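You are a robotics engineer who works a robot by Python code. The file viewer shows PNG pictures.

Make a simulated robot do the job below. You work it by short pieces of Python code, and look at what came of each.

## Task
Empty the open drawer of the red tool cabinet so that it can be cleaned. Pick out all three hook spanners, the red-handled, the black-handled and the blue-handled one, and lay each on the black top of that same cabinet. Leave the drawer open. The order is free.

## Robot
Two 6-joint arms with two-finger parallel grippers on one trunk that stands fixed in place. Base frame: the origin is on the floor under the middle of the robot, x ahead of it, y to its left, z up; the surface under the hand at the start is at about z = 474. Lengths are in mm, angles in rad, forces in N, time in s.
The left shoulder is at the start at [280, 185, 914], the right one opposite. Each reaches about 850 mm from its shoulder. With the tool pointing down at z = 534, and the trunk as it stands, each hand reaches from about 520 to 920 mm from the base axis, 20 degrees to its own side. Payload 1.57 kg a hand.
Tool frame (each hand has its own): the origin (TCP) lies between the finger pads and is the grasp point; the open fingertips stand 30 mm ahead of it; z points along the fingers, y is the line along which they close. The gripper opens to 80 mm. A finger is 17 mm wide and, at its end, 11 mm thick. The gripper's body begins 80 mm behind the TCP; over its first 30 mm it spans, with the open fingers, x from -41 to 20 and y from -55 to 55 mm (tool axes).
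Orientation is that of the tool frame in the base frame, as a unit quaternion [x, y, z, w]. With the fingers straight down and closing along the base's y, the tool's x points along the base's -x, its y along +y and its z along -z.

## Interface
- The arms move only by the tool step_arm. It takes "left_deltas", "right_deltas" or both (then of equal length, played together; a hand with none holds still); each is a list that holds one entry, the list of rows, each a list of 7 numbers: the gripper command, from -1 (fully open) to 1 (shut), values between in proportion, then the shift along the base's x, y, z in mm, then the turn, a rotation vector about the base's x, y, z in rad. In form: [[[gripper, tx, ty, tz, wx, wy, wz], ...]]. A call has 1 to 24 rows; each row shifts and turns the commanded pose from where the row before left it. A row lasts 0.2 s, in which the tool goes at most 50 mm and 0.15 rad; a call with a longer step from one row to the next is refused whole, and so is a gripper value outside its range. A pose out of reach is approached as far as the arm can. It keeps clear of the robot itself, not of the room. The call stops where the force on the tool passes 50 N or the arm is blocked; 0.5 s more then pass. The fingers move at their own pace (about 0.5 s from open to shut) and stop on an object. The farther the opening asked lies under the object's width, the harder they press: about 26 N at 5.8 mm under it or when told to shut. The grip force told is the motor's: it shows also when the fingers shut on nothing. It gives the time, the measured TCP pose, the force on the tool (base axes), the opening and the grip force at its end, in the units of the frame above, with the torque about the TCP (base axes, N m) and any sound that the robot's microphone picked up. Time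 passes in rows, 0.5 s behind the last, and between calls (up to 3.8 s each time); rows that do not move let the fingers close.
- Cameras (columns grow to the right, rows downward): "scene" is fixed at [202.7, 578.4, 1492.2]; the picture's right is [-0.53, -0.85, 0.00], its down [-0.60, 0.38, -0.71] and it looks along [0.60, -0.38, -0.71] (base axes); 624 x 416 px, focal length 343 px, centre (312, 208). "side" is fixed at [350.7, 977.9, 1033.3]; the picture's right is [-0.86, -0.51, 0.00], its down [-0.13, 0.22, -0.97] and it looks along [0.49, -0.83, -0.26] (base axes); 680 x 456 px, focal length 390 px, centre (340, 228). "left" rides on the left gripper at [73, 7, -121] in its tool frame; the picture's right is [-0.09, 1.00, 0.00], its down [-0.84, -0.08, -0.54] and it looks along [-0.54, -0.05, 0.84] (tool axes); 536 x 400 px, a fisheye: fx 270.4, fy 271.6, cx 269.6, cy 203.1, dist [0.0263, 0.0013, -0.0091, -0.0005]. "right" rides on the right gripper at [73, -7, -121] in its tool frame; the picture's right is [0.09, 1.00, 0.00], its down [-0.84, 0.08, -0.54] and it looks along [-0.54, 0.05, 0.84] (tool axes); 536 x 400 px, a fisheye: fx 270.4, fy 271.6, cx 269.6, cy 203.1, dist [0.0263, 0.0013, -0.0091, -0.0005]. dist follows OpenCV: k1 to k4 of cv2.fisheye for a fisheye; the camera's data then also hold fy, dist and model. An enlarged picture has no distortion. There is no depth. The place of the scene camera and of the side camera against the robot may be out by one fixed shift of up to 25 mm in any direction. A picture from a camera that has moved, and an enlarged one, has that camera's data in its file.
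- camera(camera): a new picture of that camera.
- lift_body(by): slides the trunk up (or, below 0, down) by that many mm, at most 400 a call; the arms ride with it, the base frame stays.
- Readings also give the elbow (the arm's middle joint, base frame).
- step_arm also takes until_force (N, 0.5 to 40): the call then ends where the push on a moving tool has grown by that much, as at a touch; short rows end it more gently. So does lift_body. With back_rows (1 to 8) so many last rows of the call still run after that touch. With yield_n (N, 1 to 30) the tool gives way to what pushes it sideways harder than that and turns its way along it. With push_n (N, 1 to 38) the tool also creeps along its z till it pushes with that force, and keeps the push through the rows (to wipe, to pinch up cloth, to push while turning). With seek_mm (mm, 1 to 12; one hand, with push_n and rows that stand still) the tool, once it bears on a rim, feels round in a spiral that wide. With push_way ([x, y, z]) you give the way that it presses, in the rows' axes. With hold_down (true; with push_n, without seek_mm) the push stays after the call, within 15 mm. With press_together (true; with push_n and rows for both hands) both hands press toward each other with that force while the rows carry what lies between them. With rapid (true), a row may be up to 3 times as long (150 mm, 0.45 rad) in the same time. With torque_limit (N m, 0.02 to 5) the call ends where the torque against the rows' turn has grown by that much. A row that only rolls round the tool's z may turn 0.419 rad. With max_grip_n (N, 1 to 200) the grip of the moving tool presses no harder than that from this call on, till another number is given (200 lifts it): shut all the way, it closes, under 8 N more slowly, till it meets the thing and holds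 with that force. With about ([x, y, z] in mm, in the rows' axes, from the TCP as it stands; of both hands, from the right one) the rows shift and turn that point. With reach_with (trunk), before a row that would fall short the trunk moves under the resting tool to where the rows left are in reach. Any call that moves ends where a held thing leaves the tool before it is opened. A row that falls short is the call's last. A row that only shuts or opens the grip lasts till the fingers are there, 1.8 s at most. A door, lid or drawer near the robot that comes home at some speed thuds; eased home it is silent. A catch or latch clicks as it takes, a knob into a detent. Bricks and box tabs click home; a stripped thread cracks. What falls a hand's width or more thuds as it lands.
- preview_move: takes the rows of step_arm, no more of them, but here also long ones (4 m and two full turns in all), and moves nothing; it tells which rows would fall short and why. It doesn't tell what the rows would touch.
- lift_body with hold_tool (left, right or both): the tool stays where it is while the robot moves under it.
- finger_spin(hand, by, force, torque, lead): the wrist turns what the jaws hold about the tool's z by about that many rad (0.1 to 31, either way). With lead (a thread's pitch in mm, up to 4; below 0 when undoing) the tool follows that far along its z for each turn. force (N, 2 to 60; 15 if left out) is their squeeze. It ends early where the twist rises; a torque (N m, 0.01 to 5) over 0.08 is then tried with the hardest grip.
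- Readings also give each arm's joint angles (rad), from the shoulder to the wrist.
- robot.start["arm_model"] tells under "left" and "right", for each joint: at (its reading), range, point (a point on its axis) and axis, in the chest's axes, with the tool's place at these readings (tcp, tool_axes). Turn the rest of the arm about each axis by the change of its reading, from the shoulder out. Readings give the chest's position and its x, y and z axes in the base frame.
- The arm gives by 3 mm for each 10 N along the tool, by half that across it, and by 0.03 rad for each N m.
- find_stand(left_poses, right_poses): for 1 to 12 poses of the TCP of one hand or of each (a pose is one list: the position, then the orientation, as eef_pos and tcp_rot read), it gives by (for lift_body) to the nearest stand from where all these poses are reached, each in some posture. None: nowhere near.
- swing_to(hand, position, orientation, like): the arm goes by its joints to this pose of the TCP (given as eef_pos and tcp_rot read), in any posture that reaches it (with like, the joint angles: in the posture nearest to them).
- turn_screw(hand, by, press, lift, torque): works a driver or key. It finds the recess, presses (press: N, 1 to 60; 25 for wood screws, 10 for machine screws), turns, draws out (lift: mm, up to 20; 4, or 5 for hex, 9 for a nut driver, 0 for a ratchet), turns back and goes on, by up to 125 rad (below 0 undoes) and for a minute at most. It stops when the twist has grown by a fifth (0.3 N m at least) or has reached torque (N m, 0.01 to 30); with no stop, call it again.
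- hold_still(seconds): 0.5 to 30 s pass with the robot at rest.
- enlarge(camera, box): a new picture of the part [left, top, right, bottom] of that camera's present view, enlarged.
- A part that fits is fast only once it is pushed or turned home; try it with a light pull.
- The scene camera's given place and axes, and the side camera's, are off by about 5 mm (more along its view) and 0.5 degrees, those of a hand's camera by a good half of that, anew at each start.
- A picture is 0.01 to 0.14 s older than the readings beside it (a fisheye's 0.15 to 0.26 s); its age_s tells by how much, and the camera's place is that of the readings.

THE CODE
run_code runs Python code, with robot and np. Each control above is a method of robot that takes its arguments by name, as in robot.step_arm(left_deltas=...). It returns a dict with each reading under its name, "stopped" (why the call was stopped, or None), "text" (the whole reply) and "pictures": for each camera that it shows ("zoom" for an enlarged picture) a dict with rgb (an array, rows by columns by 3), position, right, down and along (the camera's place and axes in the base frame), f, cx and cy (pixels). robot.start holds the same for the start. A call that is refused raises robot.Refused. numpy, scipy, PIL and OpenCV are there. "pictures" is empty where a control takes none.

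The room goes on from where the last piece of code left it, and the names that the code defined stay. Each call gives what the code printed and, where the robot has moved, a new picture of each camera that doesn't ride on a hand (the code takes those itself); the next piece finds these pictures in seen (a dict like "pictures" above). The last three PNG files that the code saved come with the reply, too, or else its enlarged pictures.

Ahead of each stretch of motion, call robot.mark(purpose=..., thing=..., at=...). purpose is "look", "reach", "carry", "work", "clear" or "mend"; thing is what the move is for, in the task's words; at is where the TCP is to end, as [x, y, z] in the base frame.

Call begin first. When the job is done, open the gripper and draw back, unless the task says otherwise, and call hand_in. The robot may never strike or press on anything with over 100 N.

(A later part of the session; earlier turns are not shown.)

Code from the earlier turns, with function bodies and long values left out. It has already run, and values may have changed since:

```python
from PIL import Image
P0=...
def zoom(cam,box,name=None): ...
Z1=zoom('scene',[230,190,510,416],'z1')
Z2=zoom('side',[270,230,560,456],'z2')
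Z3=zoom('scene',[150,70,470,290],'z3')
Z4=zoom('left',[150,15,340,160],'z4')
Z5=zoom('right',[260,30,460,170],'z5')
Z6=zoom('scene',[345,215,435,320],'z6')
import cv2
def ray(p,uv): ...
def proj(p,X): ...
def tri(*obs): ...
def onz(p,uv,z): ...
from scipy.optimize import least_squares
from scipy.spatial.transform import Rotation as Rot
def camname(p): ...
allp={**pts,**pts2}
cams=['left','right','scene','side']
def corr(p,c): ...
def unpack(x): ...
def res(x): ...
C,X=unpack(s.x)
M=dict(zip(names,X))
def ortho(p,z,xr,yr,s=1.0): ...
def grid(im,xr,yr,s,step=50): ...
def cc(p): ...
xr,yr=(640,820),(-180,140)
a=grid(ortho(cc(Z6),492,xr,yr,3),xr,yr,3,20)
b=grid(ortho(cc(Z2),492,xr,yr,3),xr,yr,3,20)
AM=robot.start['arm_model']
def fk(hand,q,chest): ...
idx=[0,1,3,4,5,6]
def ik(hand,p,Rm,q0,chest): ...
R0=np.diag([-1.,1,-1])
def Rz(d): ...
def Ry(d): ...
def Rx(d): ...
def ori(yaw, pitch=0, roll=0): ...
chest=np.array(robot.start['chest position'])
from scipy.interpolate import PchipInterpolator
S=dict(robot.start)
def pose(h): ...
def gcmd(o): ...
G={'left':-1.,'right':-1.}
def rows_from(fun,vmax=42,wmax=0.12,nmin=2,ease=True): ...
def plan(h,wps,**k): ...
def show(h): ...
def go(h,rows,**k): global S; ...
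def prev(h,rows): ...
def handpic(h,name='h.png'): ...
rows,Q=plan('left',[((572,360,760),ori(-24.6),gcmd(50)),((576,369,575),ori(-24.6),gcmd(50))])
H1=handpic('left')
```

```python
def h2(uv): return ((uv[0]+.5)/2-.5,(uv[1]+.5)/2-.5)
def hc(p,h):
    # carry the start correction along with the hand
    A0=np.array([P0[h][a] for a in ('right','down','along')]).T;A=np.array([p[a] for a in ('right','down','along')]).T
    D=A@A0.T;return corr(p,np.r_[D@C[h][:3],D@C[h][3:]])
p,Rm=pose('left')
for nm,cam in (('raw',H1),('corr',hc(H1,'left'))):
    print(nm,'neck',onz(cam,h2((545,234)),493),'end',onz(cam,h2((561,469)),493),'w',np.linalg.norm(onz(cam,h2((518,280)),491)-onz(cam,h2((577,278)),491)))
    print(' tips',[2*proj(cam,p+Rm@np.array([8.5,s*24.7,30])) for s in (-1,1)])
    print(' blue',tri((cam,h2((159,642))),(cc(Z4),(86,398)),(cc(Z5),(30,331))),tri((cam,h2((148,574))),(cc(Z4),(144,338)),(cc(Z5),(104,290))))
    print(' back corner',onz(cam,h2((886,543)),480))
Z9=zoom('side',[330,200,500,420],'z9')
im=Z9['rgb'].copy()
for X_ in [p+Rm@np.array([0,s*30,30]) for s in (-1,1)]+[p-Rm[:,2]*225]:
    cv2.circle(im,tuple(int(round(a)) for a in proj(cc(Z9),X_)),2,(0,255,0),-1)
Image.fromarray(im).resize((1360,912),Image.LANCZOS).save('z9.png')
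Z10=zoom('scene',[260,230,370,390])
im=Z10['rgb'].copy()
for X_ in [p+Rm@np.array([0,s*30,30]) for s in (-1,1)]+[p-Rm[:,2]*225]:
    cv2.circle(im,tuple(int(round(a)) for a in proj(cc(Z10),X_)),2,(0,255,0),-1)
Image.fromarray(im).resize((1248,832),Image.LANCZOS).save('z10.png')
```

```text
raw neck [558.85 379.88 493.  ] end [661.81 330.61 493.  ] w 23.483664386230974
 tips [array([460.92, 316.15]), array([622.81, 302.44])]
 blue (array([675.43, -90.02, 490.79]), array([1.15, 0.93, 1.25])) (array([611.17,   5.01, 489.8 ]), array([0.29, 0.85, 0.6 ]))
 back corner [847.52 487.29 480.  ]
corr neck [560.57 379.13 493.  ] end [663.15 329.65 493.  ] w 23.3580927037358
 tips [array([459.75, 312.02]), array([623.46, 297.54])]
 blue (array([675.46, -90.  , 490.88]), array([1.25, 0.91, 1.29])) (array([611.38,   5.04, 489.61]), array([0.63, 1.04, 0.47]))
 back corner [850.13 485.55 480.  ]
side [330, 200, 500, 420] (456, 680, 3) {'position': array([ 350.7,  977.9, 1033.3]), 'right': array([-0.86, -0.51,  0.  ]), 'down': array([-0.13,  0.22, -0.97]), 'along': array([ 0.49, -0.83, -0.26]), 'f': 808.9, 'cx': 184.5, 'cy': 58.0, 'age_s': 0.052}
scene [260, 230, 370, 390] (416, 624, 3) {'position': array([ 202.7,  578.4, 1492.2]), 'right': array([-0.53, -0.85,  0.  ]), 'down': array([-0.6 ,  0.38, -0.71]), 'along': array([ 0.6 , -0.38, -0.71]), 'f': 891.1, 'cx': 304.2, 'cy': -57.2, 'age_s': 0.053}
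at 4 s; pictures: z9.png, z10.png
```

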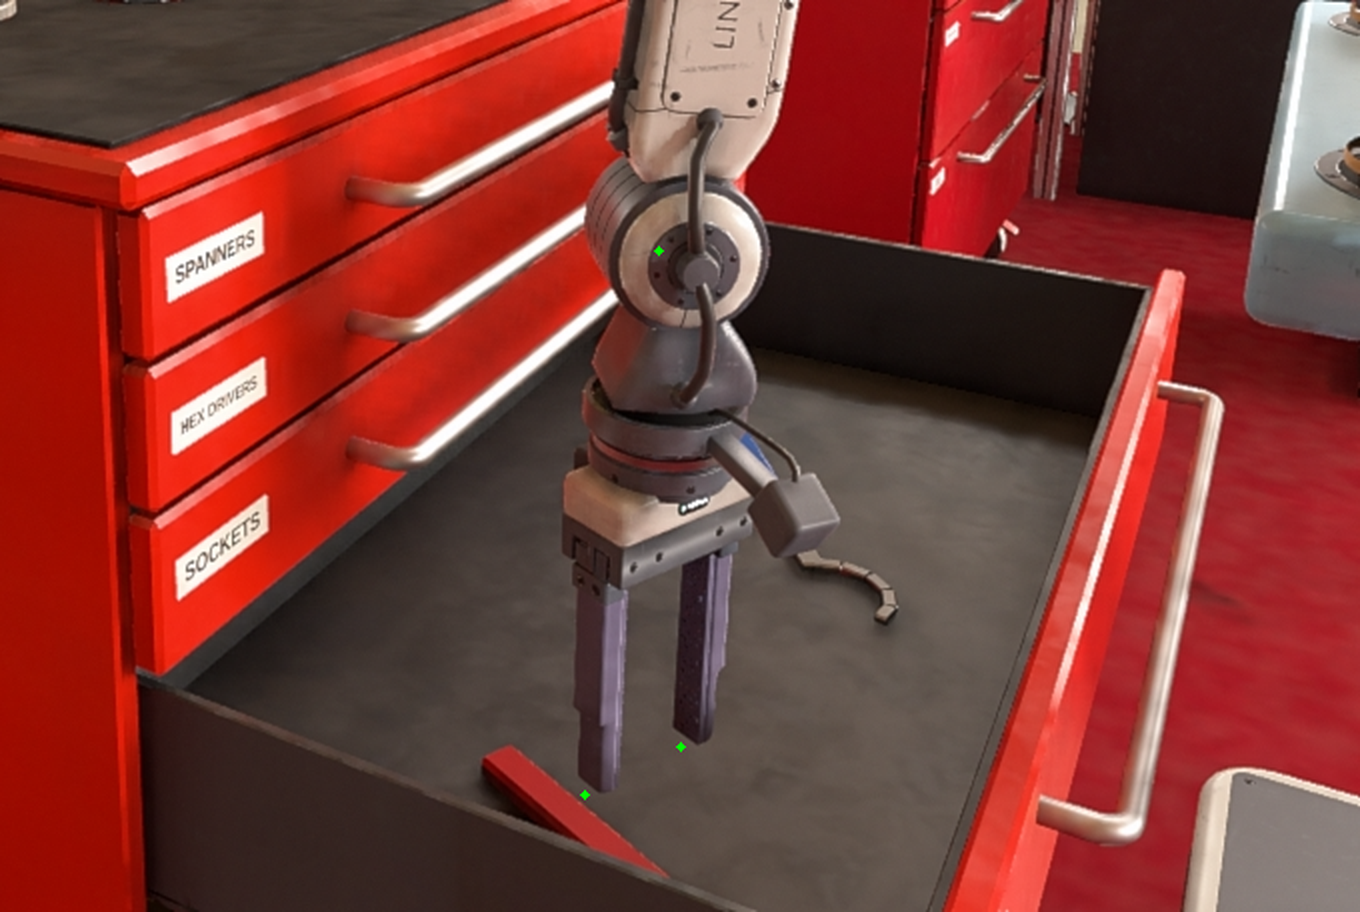

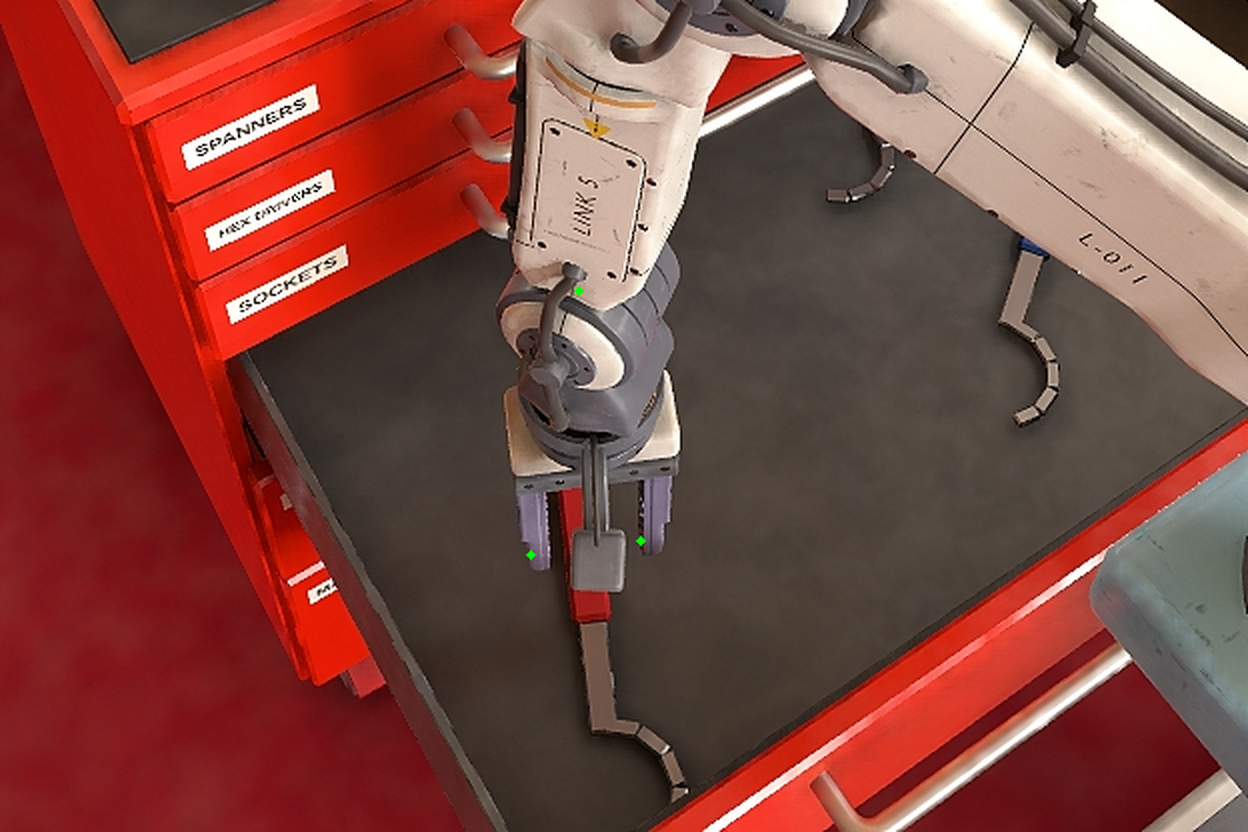

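```python
def axes(p): return np.array([p[a] for a in ('right','down','along')]).T
OBS={n:[(camname(p),p,uv) for p,uv in o] for n,o in allp.items()}
KNOWN=[]
p,Rm=pose('left')
for s_,a,b in ((1,(598,787),(540,563)),(-1,(694,738),(653,548))):
    X_=p+Rm@np.array([0,s_*30.2,30]);KNOWN+=[(X_,'side',Z9,h2(a)),(X_,'scene',Z10,h2(b))]
KNOWN+=[(p-Rm[:,2]*225,'side',Z9,h2((678,246)))]
for n,uv in {'red neck':(545,232),'red end':(561,469),'red elbow':(533,76),'blue end':(159,642),'blue neck':(148,574),'blue tip':(113,445)}.items(): OBS[n].append(('left',H1,h2(uv)))
def cam2(name,p,C):
    D=axes(p)@axes(P0[name]).T;return corr(p,np.r_[D@C[name][:3],D@C[name][3:]])
def BA():
    global C,M
    names=list(OBS)
    def res(x):
        C,X=unpack(x);out=[]
        for n,Xi in zip(names,X):
            for c,p,uv in OBS[n]: out+=list((proj(cam2(c,p,C),Xi)-np.array(uv))/1.5)
        for Xi,c,p,uv in KNOWN: out+=list((proj(cam2(c,p,C),Xi)-np.array(uv))/2)
        for i,k in enumerate(cams):
            sp,sr=(2,0.004) if i<2 else (4,0.007)
            out+=list(x[6*i:6*i+3]/sp)+list(x[6*i+3:6*i+6]/sr)
        out+=list(x[24:27]/13)
        return np.array(out)
    x0=np.concatenate([np.zeros(27)]+[tri(*[(p,uv) for c,p,uv in OBS[n]])[0] for n in names])
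    s=least_squares(res,x0,loss='soft_l1',x_scale='jac',max_nfev=40)
    C,X=unpack(s.x);M=dict(zip(names,X))
    for k in cams: print(k,C[k][:3],np.degrees(C[k][3:]).round(2))
    for n in names: print(n,M[n],[(proj(cam2(c,p,C),M[n])-np.array(uv)).round(0).astype(int).tolist() for c,p,uv in OBS[n]])
    print([(proj(cam2(c,p,C),Xi)-np.array(uv)).round(1).tolist() for Xi,c,p,uv in KNOWN])
BA()
```

```text
left [ 4.52  2.01 -1.88] [ 0.07 -0.4  -0.16]
right [ 0.43 -0.26  1.06] [-0.06  0.07  0.19]
scene [ 1.63 15.2  -8.61] [ 0.06 -0.05 -0.01]
side [ 5.17 15.31 -5.93] [ 0.02  0.14 -0.01]
red end [670.67 329.87 487.91] [[-1, 0], [0, -1], [0, -1], [0, -1], [1, -1]]
red neck [564.35 379.46 489.97] [[0, 1], [0, 0], [0, 0], [0, 0]]
red elbow [512.2  404.9  485.77] [[0, 0], [0, -1], [0, 0], [0, 1]]
red tip [446.12 411.44 489.86] [[0, 1], [0, -1]]
blue end [680.84 -89.32 490.51] [[0, 0], [0, 1], [0, 0], [0, 0], [0, 0]]
blue neck [616.07   6.01 489.86] [[0, 0], [1, -1], [0, 0], [0, 0], [0, 0]]
blue tip [530.27  96.07 487.  ] [[1, -1], [-1, 0], [0, 0], [1, 0], [0, 1]]
black tip [723.3   94.7  488.65] [[-1, -1], [0, 0], [-1, 0], [0, 0]]
black neck [757.08 -23.4  494.22] [[0, 1], [0, 1], [0, 0]]
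black end [ 770.23 -140.56  490.2 ] [[0, 0], [0, 0]]
top FL [753.25 513.37 841.69] [[0, 4], [1, 3], [0, 1], [1, 1]]
top FR [ 750.2  -307.41  841.4 ] [[0, 0], [0, 2], [1, 1], [0, 0]]
top BL [1221.23  512.24  842.46] [[0, 0], [0, 0]]
drawer FL [420.85 503.35 601.71] [[1, 3], [-1, 1], [1, 1], [0, 0]]
drawer FR [ 420.89 -295.15  603.47] [[1, 1], [0, -1], [0, 0]]
h1 L [717.58 343.53 790.11] [[0, 0], [0, -1], [0, 0], [-1, -1]]
h2 L [718.14 343.04 719.41] [[0, 0], [0, 1], [0, 1], [0, 0]]
h3 L [717.93 343.36 650.38] [[-1, -1], [0, 1], [-2, 0], [1, 0]]
h1 R [ 720.8  -141.3   784.07] [[0, -1], [0, 1], [0, 0]]
h3 R [ 718.88 -139.67  649.01] [[0, 0], [1, 0], [1, -1], [0, 1]]
[[0.5, 1.3], [0.2, -2.2], [-0.1, 1.7], [-1.2, -2.0], [-2.0, -0.5]]
at 4 s; pictures: none, as the robot has not moved
```

```python
def line(h,p,g,n,Rm=None):
    p0,Ra=pose(h);d=(np.array(p)-p0)/n
    w=np.zeros(3) if Rm is None else Rot.from_matrix(Rm@Ra.T).as_rotvec()/n
    return [[float(g),*map(float,d),*map(float,w)] for _ in range(n)]
rows,Q=plan('left',[((581,370.5,520),ori(-24.8),gcmd(50))],vmax=25)
go('left',rows)
if not S['stopped']:
    go('left',line('left',(581,370.5,507),gcmd(50),3),until_force=4)
H2=handpic('left')
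```

```text
t 5.6 stopped None {'eef_pos': [579.1, 369.4, 521.6], 'tcp_rot': [0.216, 0.976, 0.001, 0.001], 'wrist_force': [0.7, -0.3, -0.1], 'ft_torque': [0.01, 0.01, 0.0], 'opening': 49.4, 'grasp_force': 0.1, 'joint angles': [0.55, 1.098, 0.0, 2.021, 0.002, 0.019, -0.988], 'elbow': [542.5, 346.0, 1032.6]} [280.5, 0.6, 918.2]
   left joints allow a turn about the tool's z of: [2.618, -4.538]
t 6.7 stopped None {'eef_pos': [582.8, 370.4, 505.8], 'tcp_rot': [0.215, 0.977, 0.001, 0.001], 'wrist_force': [-1.0, 0.2, -0.5], 'ft_torque': [-0.03, -0.01, 0.0], 'opening': 49.4, 'grasp_force': 0.0, 'joint angles': [0.548, 1.143, 0.0, 1.979, -0.007, 0.016, -0.976], 'elbow': [547.7, 344.8, 1018.4]} [280.5, 0.6, 918.2]
   left joints allow a turn about the tool's z of: [2.967, -4.712]
at 7 s; pictures: scene, side, h.png
```

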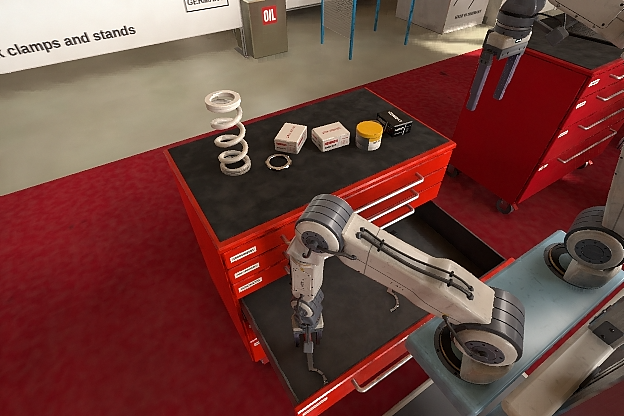

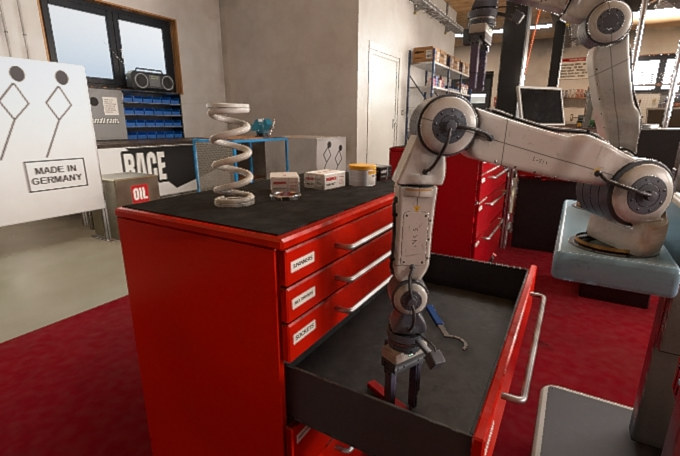

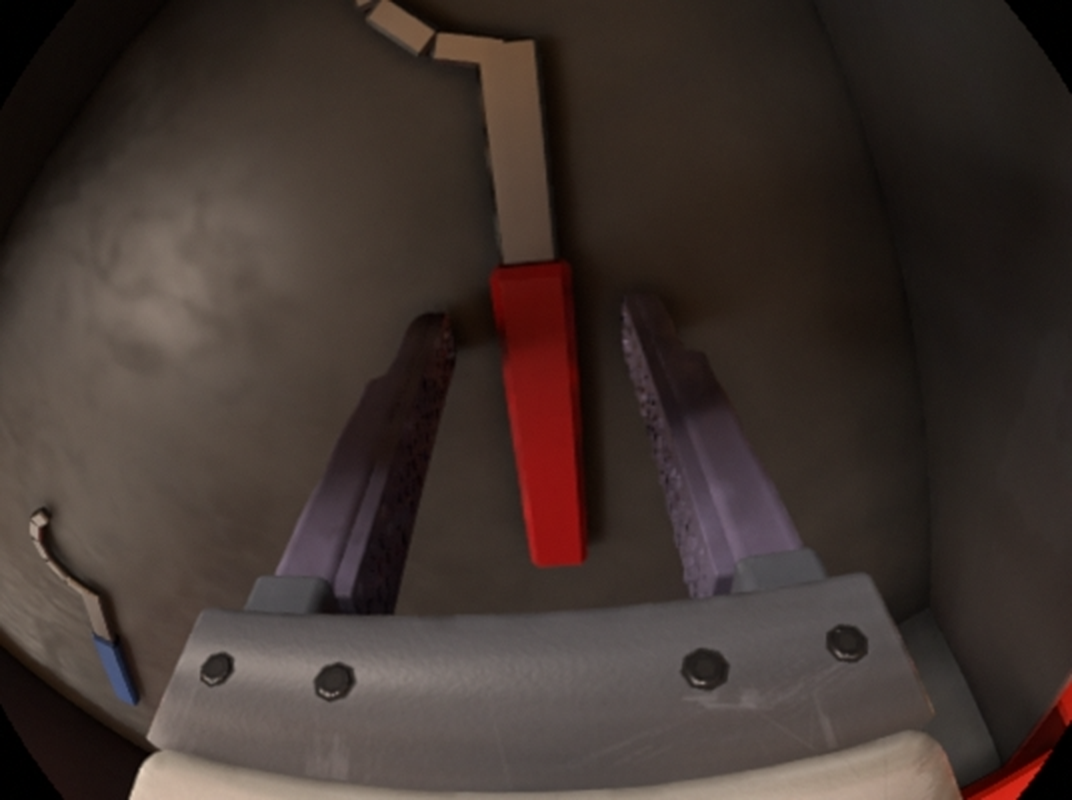

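```python
go('left',[[1,0,0,0,0,0,0]])
def cf(p): return cam2(camname(p),p,C)
print('mat corner',tri((cf(Z9),h2((112,146))),(cf(Z10),h2((133,62)))))
ZT=zoom('scene',[150,70,470,260])
xr,yr=(720,1080),(-350,550)
Image.fromarray(grid(ortho(cf(ZT),846,xr,yr,1.4),xr,yr,1.4)).save('top.png')
H3=handpic('left')
print(tri((cam2('left',H1,C),h2((545,232))),(cam2('left',H2,C),h2((531,275)))),tri((cam2('left',H1,C),h2((561,469))),(cam2('left',H2,C),h2((558,566)))))
```

```text
t 7.2 stopped None {'eef_pos': [582.8, 370.4, 505.7], 'tcp_rot': [0.215, 0.977, 0.001, 0.001], 'wrist_force': [0.0, -0.5, -0.2], 'ft_torque': [-0.01, -0.02, 0.0], 'opening': 21.7, 'grasp_force': 25.6, 'joint angles': [0.548, 1.143, 0.0, 1.979, -0.009, 0.016, -0.976], 'elbow': [547.7, 344.8, 1018.4], 'mean force': [-0.03, -0.29, 0.11]} [280.5, 0.6, 918.2]
   left joints allow a turn about the tool's z of: [2.967, -4.712]
mat corner (array([769.62, 499.84, 844.8 ]), array([0.95, 0.95]))
scene [150, 70, 470, 260] (416, 624, 3) {'position': array([ 202.7,  578.4, 1492.2]), 'right': array([-0.53, -0.85,  0.  ]), 'down': array([-0.6 ,  0.38, -0.71]), 'along': array([ 0.6 , -0.38, -0.71]), 'f': 668.3, 'cx': 315.9, 'cy': 291.9, 'age_s': 0.043}
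(array([564.85, 380.1 , 491.36]), array([0.56, 0.56])) (array([676.13, 326.26, 481.72]), array([0.51, 0.51]))
at 7 s; pictures: scene, side, top.png, h.png
```

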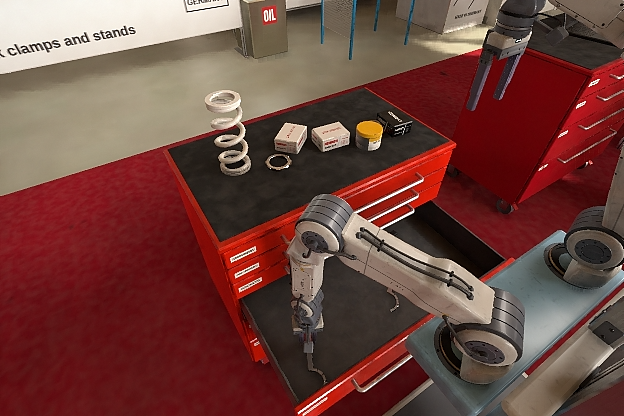

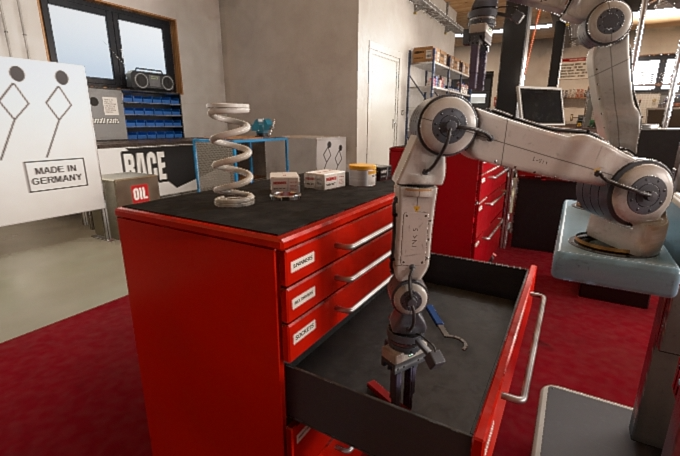

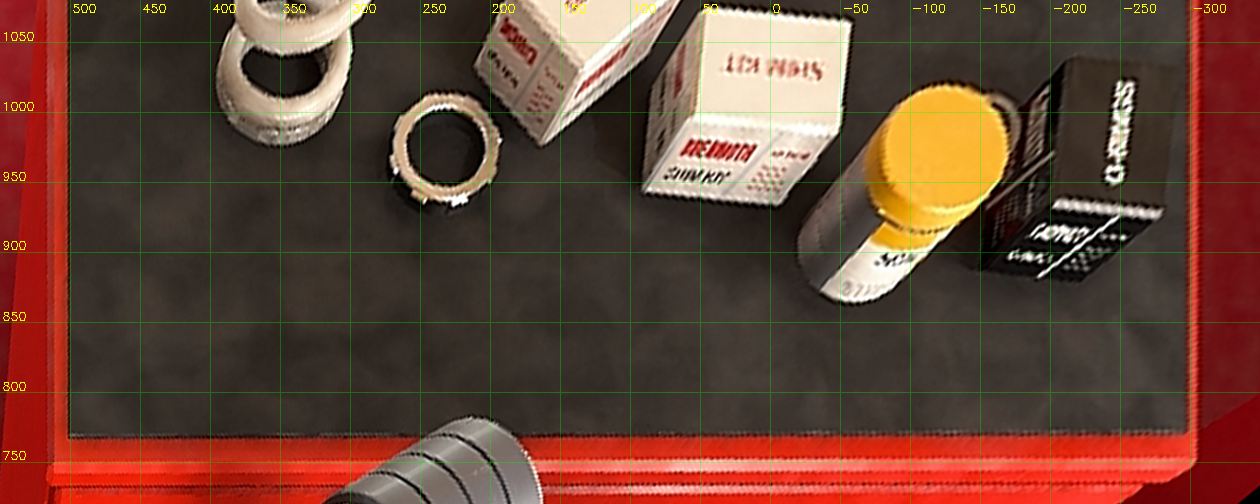

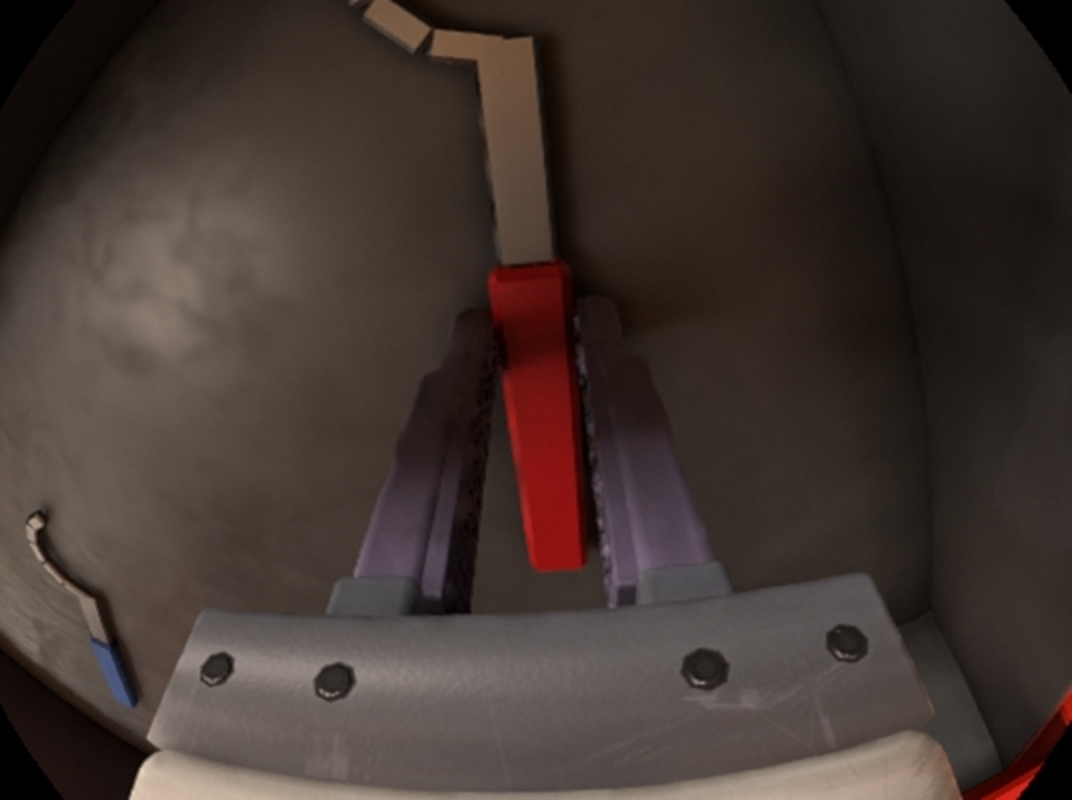

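```python
def sdbox(P,lo,hi):
    lo=np.array(lo,float);hi=np.array(hi,float);q=np.abs(P-(lo+hi)/2)-(hi-lo)/2
    return np.linalg.norm(np.maximum(q,0),axis=1)+np.minimum(q.max(1),0)
OB={'cab':((748,-308,610),(1222,514,846)),
 'h1':((707,-148,780),(760,350,796)),'h2':((707,-148,711),(760,350,727)),'h3':((707,-148,642),(760,350,658)),
 'front':((412,-297,460),(436,505,605)),'wallL':((430,484,460),(850,492,600)),'wallR':((430,-286,460),(850,-278,600)),'back':((848,-286,460),(856,492,600)),
 'jar':((864,-103,846),(948,-18,925)),'bbox':((880,-225,846),(990,-140,905)),'shim':((933,-12,846),(1020,92,905)),'ring':((925,190,846),(1010,275,860)),'spring':((975,300,846),(1070,396,1080)),
 'plate':((100,-290,700),(375,290,800))}
def boxpts(lo,hi,st=8):
    g=[np.linspace(a,b,max(2,int(np.ceil((b-a)/st))+1)) for a,b in zip(lo,hi)]
    return np.stack(np.meshgrid(*g),-1).reshape(-1,3)
SP=np.vstack([boxpts((-97,-11,17),(22,11,31)),boxpts((22,-8,20),(82,8,29)),boxpts((74,-40,20),(145,0,29))])
def clear(h,Q,held=None,q0=None,verbose=False):
    q=np.array(S[h+'_joint angles'] if q0 is None else q0);ch=np.array(S['chest position']);best={}
    for i,(p,Rm,g) in enumerate(Q):
        q,e=ik(h,p,Rm,q,ch);J=fk(h,q,ch)[2];o=max((1-g)*20,11)
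        T=lambda P:P@Rm.T+p
        parts={'fing':(T(np.vstack([boxpts((-9,o,-80),(9,o+12,30)),boxpts((-9,-o-12,-80),(9,-o,30))])),0),'body':(T(boxpts((-41,-55,-125),(22,55,-80),12)),0),
          'cam':(T(boxpts((60,-25,-160),(108,25,-112),12)),0),'neck':(T(np.array([[0,0,z] for z in range(-200,-124,15)])),44),'wrist':(J[5][None],62),
          'fore':(np.linspace(J[5],J[4],8),55),'elbow':(J[3][None],85)}
        if held is not None: parts['held']=(T(held),0)
        for n,(P,r) in parts.items():
            for k,(lo,hi) in OB.items():
                d=sdbox(P,lo,hi).min()-r
                if d<best.get(n,(1e9,))[0]: best[n]=(round(float(d)),k,i)
        if verbose or e>1: print(i,p.round(),q,round(e,1))
    print(best);return q
rows,Q=plan('left',[((592,360,680),ori(-30),1),((645,345,890),ori(-62),1),((750,335,945),ori(-79),1),((835,330,925),ori(-85),1),((842,330,888),ori(-85),1)],vmax=38)
clear('left',Q,SP);prev('left',rows)
```

```text
{'fing': (12, 'cab', 19), 'body': (55, 'wallL', 0), 'cam': (40, 'front', 0), 'neck': (73, 'h1', 6), 'wrist': (62, 'h1', 3), 'fore': (69, 'h1', 3), 'elbow': (181, 'cab', 0), 'held': (-2, 'front', 0)}
19 every row is in reach
at 7 s; pictures: scene, side
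```

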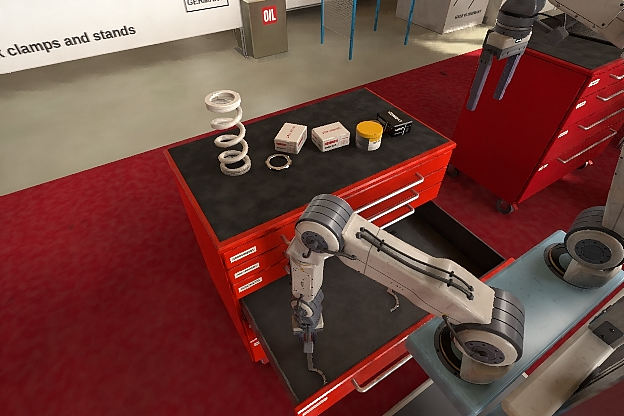

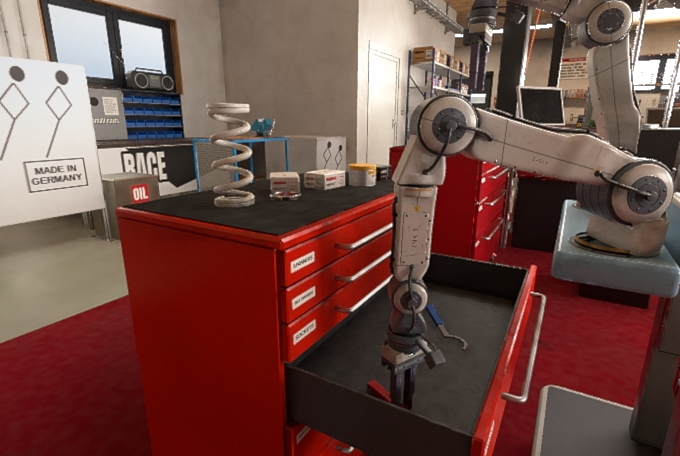

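```python
arc=np.array([[110-r_*np.cos(a),-r_*np.sin(a),z] for a in np.radians(np.arange(0,141,10)) for r_ in (28,39) for z in (20,29)])
SP=np.vstack([boxpts((-97,-11,17),(22,11,31)),boxpts((22,-8,20),(82,8,29)),arc])
rows,Q=plan('left',[((590,367,560),ori(-26),1),((596,360,680),ori(-34),1),((645,345,890),ori(-62),1),((750,335,945),ori(-79),1),((835,330,925),ori(-85),1),((842,330,888),ori(-85),1)],vmax=38)
clear('left',Q[2:-1],SP)
robot.mark(purpose='carry',thing='red-handled hook spanner',at=[842,330,877])
go('left',rows)
H4=handpic('left')
Z=zoom('side',[190,140,340,250],'z.png'[:-4])
```

```text
{'fing': (27, 'cab', 16), 'body': (48, 'h1', 5), 'cam': (72, 'front', 0), 'neck': (69, 'h1', 4), 'wrist': (55, 'h1', 1), 'fore': (62, 'h1', 1), 'elbow': (207, 'cab', 16), 'held': (16, 'front', 0)}
t 8.9 stopped stopped in row 7 (left hand): the held thing left the tool; the commanded pose is now the measured one {'eef_pos': [599.9, 358.0, 705.2], 'tcp_rot': [0.314, 0.949, 0.002, -0.004], 'wrist_force': [0.5, 0.3, 0.1], 'ft_torque': [-0.02, 0.0, -0.01], 'opening': 0.2, 'grasp_force': 20.5, 'joint angles': [0.49, 0.562, 0.0, 2.128, -0.014, 0.454, -1.119], 'elbow': [459.8, 280.4, 1173.4], 'mean force': [-0.03, -0.29, 0.11]} [280.5, 0.6, 918.1]
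   left joints allow a turn about the tool's z of: [1.92, -4.014]
   heard: thud
   stopped in row 7 (left hand): the held thing left the tool; the commanded pose is now the measured one
side [190, 140, 340, 250] (456, 680, 3) {'position': array([ 350.7,  977.9, 1033.3]), 'right': array([-0.86, -0.51,  0.  ]), 'down': array([-0.13,  0.22, -0.97]), 'along': array([ 0.49, -0.83, -0.26]), 'f': 1617.8, 'cx': 650.9, 'cy': 364.8, 'age_s': 0.023}
at 9 s; pictures: scene, side, h.png, z.png
```

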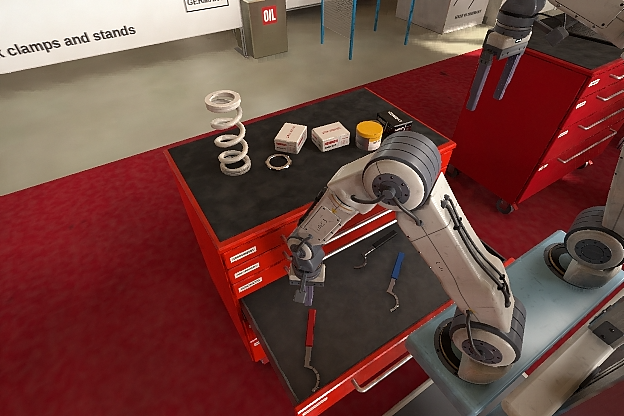

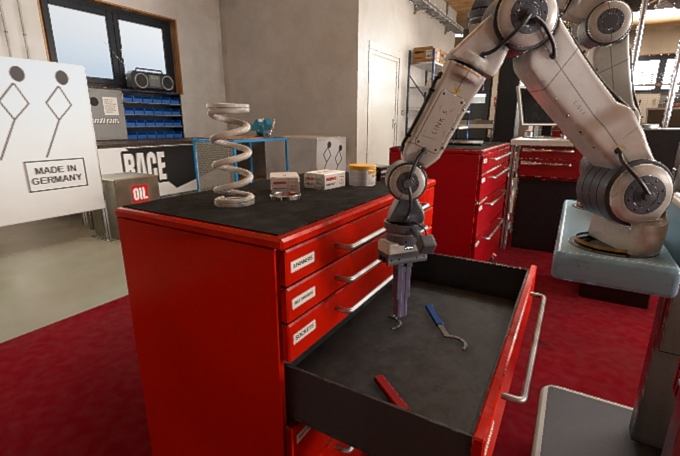

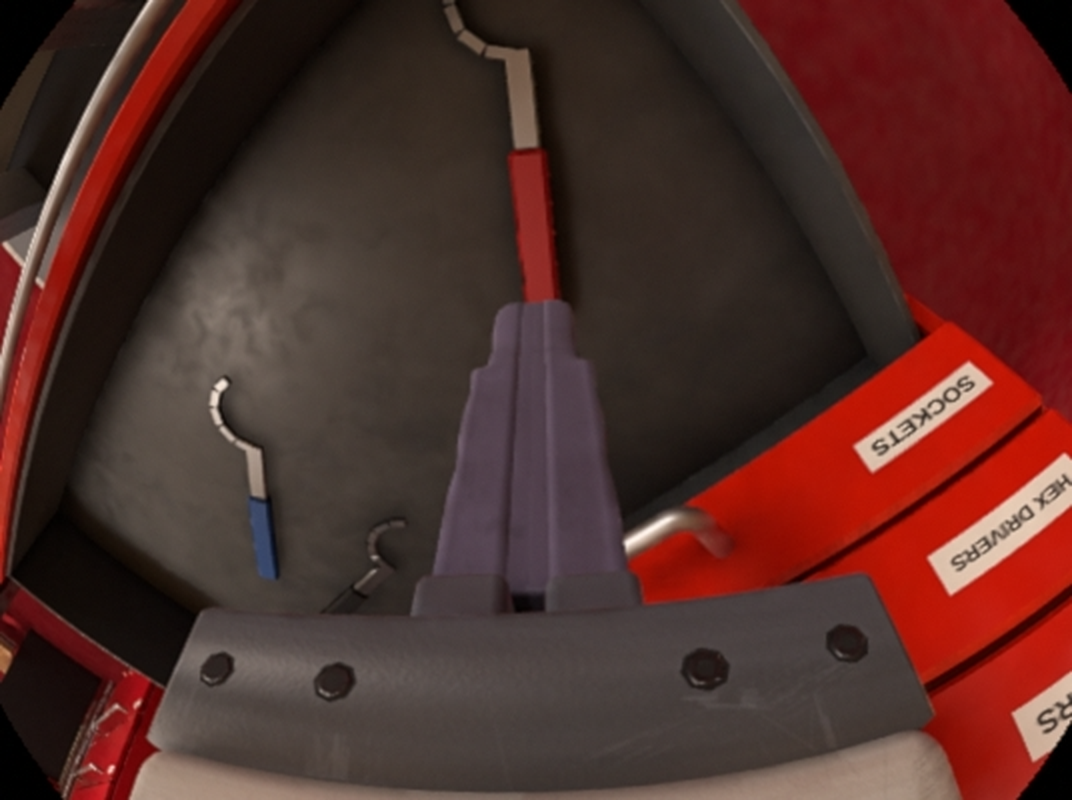

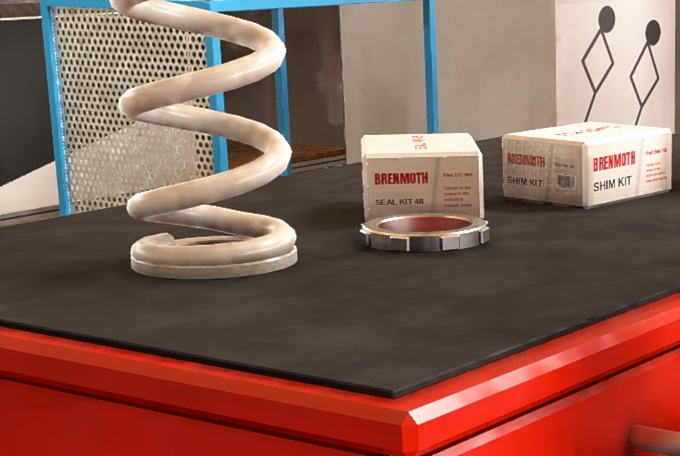

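```python
c4=cam2('left',H4,C)
print('neck',onz(c4,h2((528,152)),490),'elbow',onz(c4,h2((516,50)),486),'on handle',onz(c4,h2((541,295)),490))
Za=zoom('scene',[275,295,355,400],'za')
Zb=zoom('side',[355,355,435,420],'zb')
Zc=zoom('side',[380,280,480,360],'zc')
```

```text
neck [574.19 374.82 490.  ] elbow [523.62 411.43 486.  ] on handle [648.55 318.21 490.  ]
scene [275, 295, 355, 400] (416, 624, 3) {'position': array([ 202.7,  578.4, 1492.2]), 'right': array([-0.53, -0.85,  0.  ]), 'down': array([-0.6 ,  0.38, -0.71]), 'along': array([ 0.6 , -0.38, -0.71]), 'f': 1357.8, 'cx': 300.1, 'cy': -344.7, 'age_s': 0.024}
side [355, 355, 435, 420] (456, 680, 3) {'position': array([ 350.7,  977.9, 1033.3]), 'right': array([-0.86, -0.51,  0.  ]), 'down': array([-0.13,  0.22, -0.97]), 'along': array([ 0.49, -0.83, -0.26]), 'f': 2737.9, 'cx': -45.8, 'cy': -891.0, 'age_s': 0.023}
side [380, 280, 480, 360] (456, 680, 3) {'position': array([ 350.7,  977.9, 1033.3]), 'right': array([-0.86, -0.51,  0.  ]), 'down': array([-0.13,  0.22, -0.97]), 'along': array([ 0.49, -0.83, -0.26]), 'f': 2224.5, 'cx': -173.0, 'cy': -296.4, 'age_s': 0.023}
at 9 s; pictures: za.png, zb.png, zc.png
```

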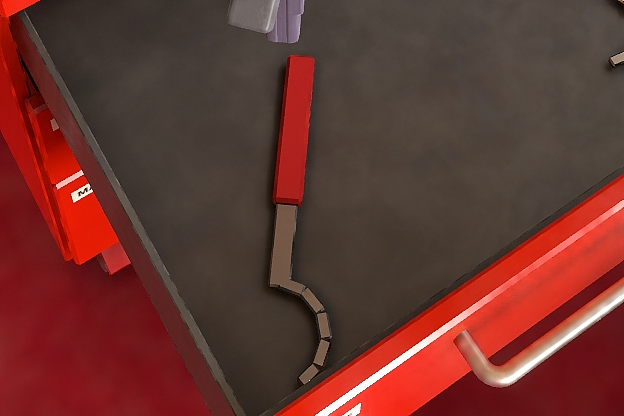

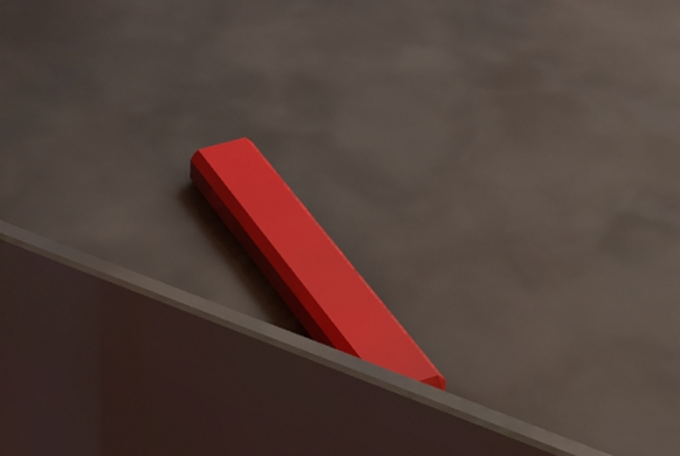

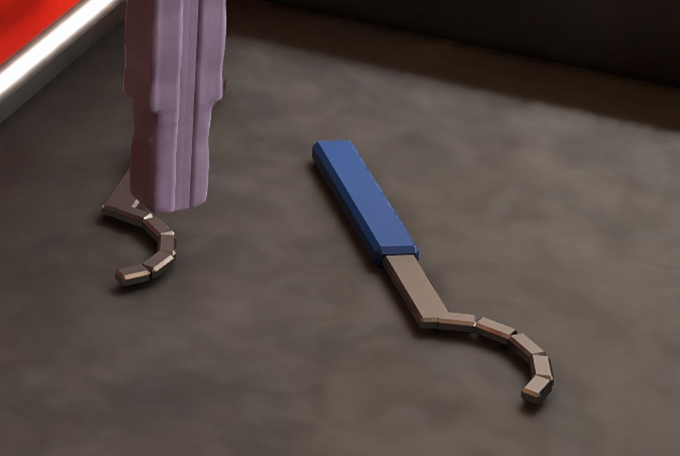

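```python
p,Rm=pose('left');print('tip model',p+Rm[:,2]*30)
print('tip seen',tri((cf(Zc),(171,204)),(cf(Za),(284,36))))
print('handle end top',tri((cf(Zb),(223,144)),(cf(Za),(301,58))))
print('neck top corner',tri((cf(Zb),(437,376)),(cf(Za),(299,199))))
print('blue end top',tri((cf(Zc),(334,141)),(cf(Z6),(358,150))),'neck top',tri((cf(Zc),(398,247)),(cf(Z6),(327,247))))
Zd=zoom('left',[225,55,315,200],'zd')
for dz in (20,25,30): print(dz,proj(Zd,p+Rm@np.array([8.5,0,dz])),proj(cam2('left',Zd,C),p+Rm@np.array([8.5,0,dz])))
im=H3['rgb'][100:230,200:340];Image.fromarray(np.clip(im*2.2,0,255).astype('uint8')).resize((980,910),Image.LANCZOS).save('h3.png')
Ze=zoom('side',[385,295,425,335],'ze')
for dz in (0,10,20,30): print(dz,proj(cf(Ze),p+Rm@np.array([0,0,dz])))
```

```text
tip model [599.71 358.19 675.2 ]
tip seen (array([597.36, 360.52, 678.14]), array([0.98, 0.98]))
handle end top (array([664.28, 304.87, 490.24]), array([0.34, 0.34]))
neck top corner (array([569.33, 366.46, 488.42]), array([0.34, 0.34]))
blue end top (array([679.59, -87.78, 493.03]), array([0.37, 0.37])) neck top (array([616.37,   5.94, 491.61]), array([0.33, 0.33]))
left [225, 55, 315, 200] (536, 536, 3) {'position': array([547.3, 404.9, 827. ]), 'right': array([ 0.67,  0.74, -0.  ]), 'down': array([ 0.63, -0.56,  0.54]), 'along': array([ 0.4 , -0.36, -0.84]), 'f': 899.6, 'cx': 266.3, 'cy': 546.0, 'age_s': 0.231}
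20 [263.7  405.51] [248.45 379.83]
25 [263.8  393.67] [248.91 368.19]
30 [263.89 382.45] [249.34 357.18]
side [385, 295, 425, 335] (456, 680, 3) {'position': array([ 350.7,  977.9, 1033.3]), 'right': array([-0.86, -0.51,  0.  ]), 'down': array([-0.13,  0.22, -0.97]), 'along': array([ 0.49, -0.83, -0.26]), 'f': 4449.0, 'cx': -401.0, 'cy': -763.8, 'age_s': 0.023}
0 [290.46  80.75]
10 [288.13 136.6 ]
20 [285.82 192.09]
30 [283.52 247.19]
at 9 s; pictures: zd.png, h3.png, ze.png
```

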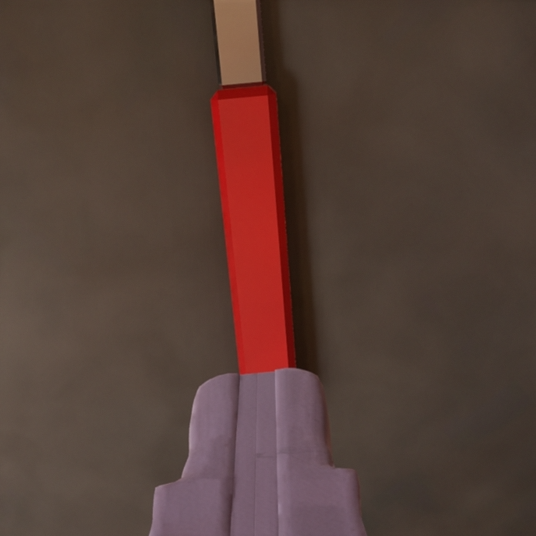

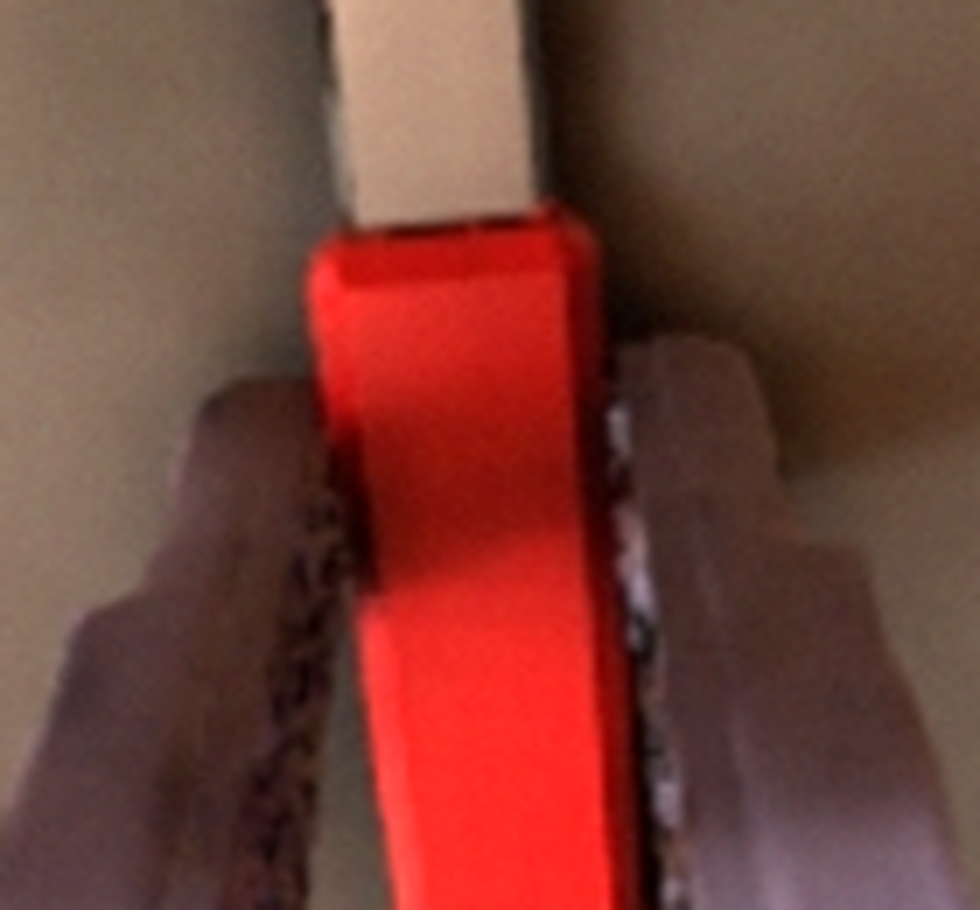

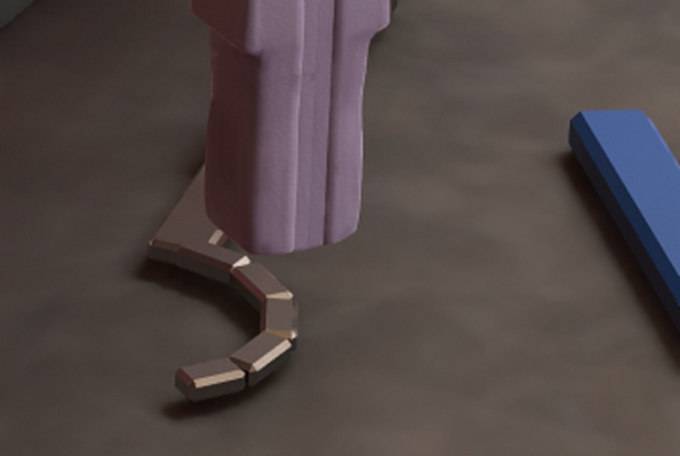

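```python
robot.mark(purpose='mend',thing='red-handled hook spanner',at=[588,363,504])
rows,Q=plan('left',[((590,362,590),ori(-37),gcmd(50)),((587.5,363,516),ori(-37),gcmd(50))],vmax=38)
go('left',rows)
if not S['stopped']:
    p,_=pose('left')
    go('left',line('left',(p[0],p[1],503),gcmd(50),5),until_force=3)
H5=handpic('left')
```

```text
t 11.0 stopped None {'eef_pos': [588.8, 362.8, 515.4], 'tcp_rot': [0.319, 0.948, -0.001, 0.001], 'wrist_force': [1.1, -0.7, -0.4], 'ft_torque': [0.01, -0.01, 0.0], 'opening': 49.9, 'grasp_force': 0.1, 'joint angles': [0.524, 1.112, 0.0, 1.995, 0.096, 0.035, -1.269], 'elbow': [552.5, 339.5, 1029.8], 'mean force': [-0.03, -0.29, 0.11]} [280.5, 0.6, 918.2]
   left joints allow a turn about the tool's z of: [2.094, -4.712]
t 12.4 stopped None {'eef_pos': [589.2, 362.8, 503.8], 'tcp_rot': [0.319, 0.948, -0.001, 0.001], 'wrist_force': [-1.0, 0.2, 2.4], 'ft_torque': [0.05, -0.01, 0.01], 'opening': 49.4, 'grasp_force': 0.1, 'joint angles': [0.525, 1.15, 0.0, 1.97, 0.152, 0.019, -1.328], 'elbow': [551.6, 342.1, 1014.4], 'mean force': [-0.03, -0.29, 0.11]} [280.4, 0.6, 918.2]
   left joints allow a turn about the tool's z of: [2.443, -5.236]
at 12 s; pictures: scene, side, h.png
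```

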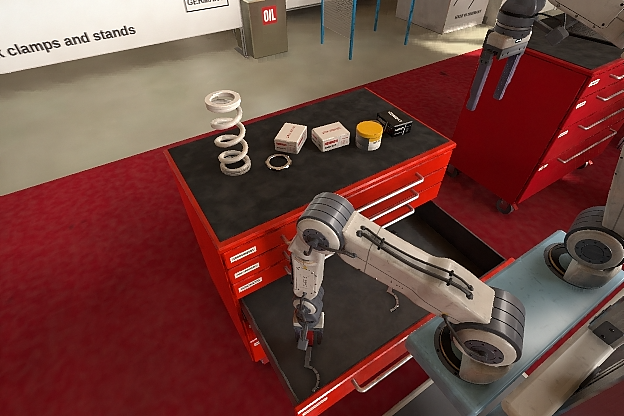

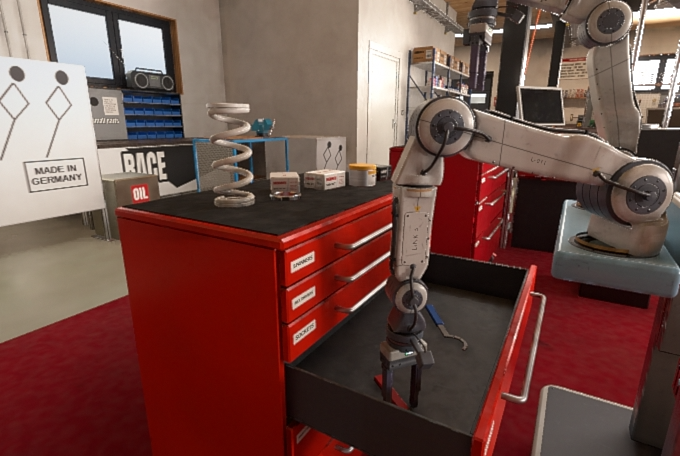

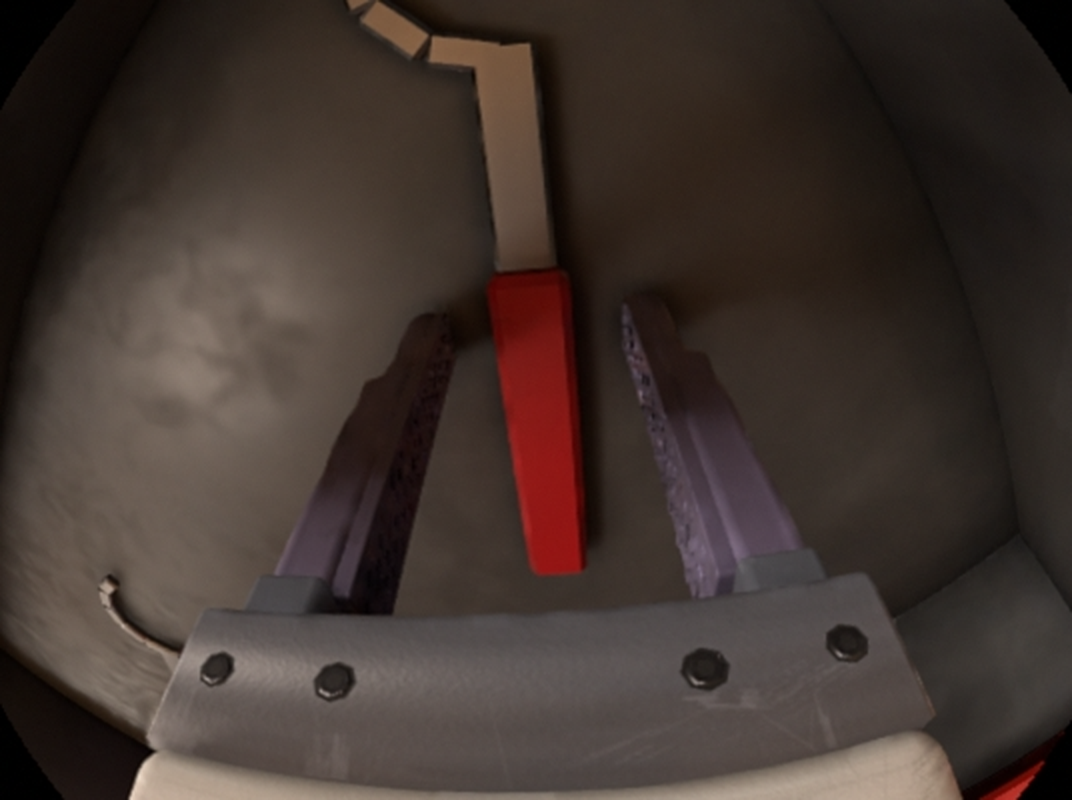

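```python
go('left',[[1,0,0,0.8,0,0,0],[1,0,0,0,0,0,0],[1,0,0,0,0,0,0]])
H6=handpic('left','h0.png')
robot.mark(purpose='carry',thing='red-handled hook spanner',at=[842,330,875])
go('left',[[1,0,0,5,0,0,0],[1,1,-1,10,0,0,0],[1,1,-1,10,0,0,0],[1,0,0,0,0,0,0],[1,0,0,0,0,0,0],[1,0,0,0,0,0,0]])
H7=handpic('left')
Z=zoom('side',[350,330,450,420],'z')
```

```text
t 13.4 stopped None {'eef_pos': [589.0, 362.6, 504.3], 'tcp_rot': [0.319, 0.948, -0.001, 0.001], 'wrist_force': [0.6, -0.8, -0.3], 'ft_torque': [0.02, 0.01, -0.01], 'opening': 21.5, 'grasp_force': 26.5, 'joint angles': [0.525, 1.148, 0.0, 1.972, 0.145, 0.019, -1.319], 'elbow': [551.6, 342.1, 1014.4], 'mean force': [-0.43, -0.06, -0.09]} [280.5, 0.7, 918.1]
   left joints allow a turn about the tool's z of: [2.443, -5.061]
t 14.7 stopped None {'eef_pos': [589.3, 361.1, 529.7], 'tcp_rot': [0.319, 0.948, -0.001, 0.001], 'wrist_force': [0.1, -0.3, -2.5], 'ft_torque': [0.02, 0.01, 0.02], 'opening': 21.5, 'grasp_force': 25.6, 'joint angles': [0.517, 1.073, 0.0, 2.018, 0.058, 0.049, -1.225], 'elbow': [547.1, 332.8, 1039.5], 'mean force': [0.39, -0.28, -1.54]} [280.5, 0.7, 918.1]
   left joints allow a turn about the tool's z of: [1.92, -4.363]
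side [350, 330, 450, 420] (456, 680, 3) {'position': array([ 350.7,  977.9, 1033.3]), 'right': array([-0.86, -0.51,  0.  ]), 'down': array([-0.13,  0.22, -0.97]), 'along': array([ 0.49, -0.83, -0.26]), 'f': 1977.3, 'cx': 36.0, 'cy': -516.8, 'age_s': 0.033}
at 15 s; pictures: scene, side, h0.png, h.png, z.png
```

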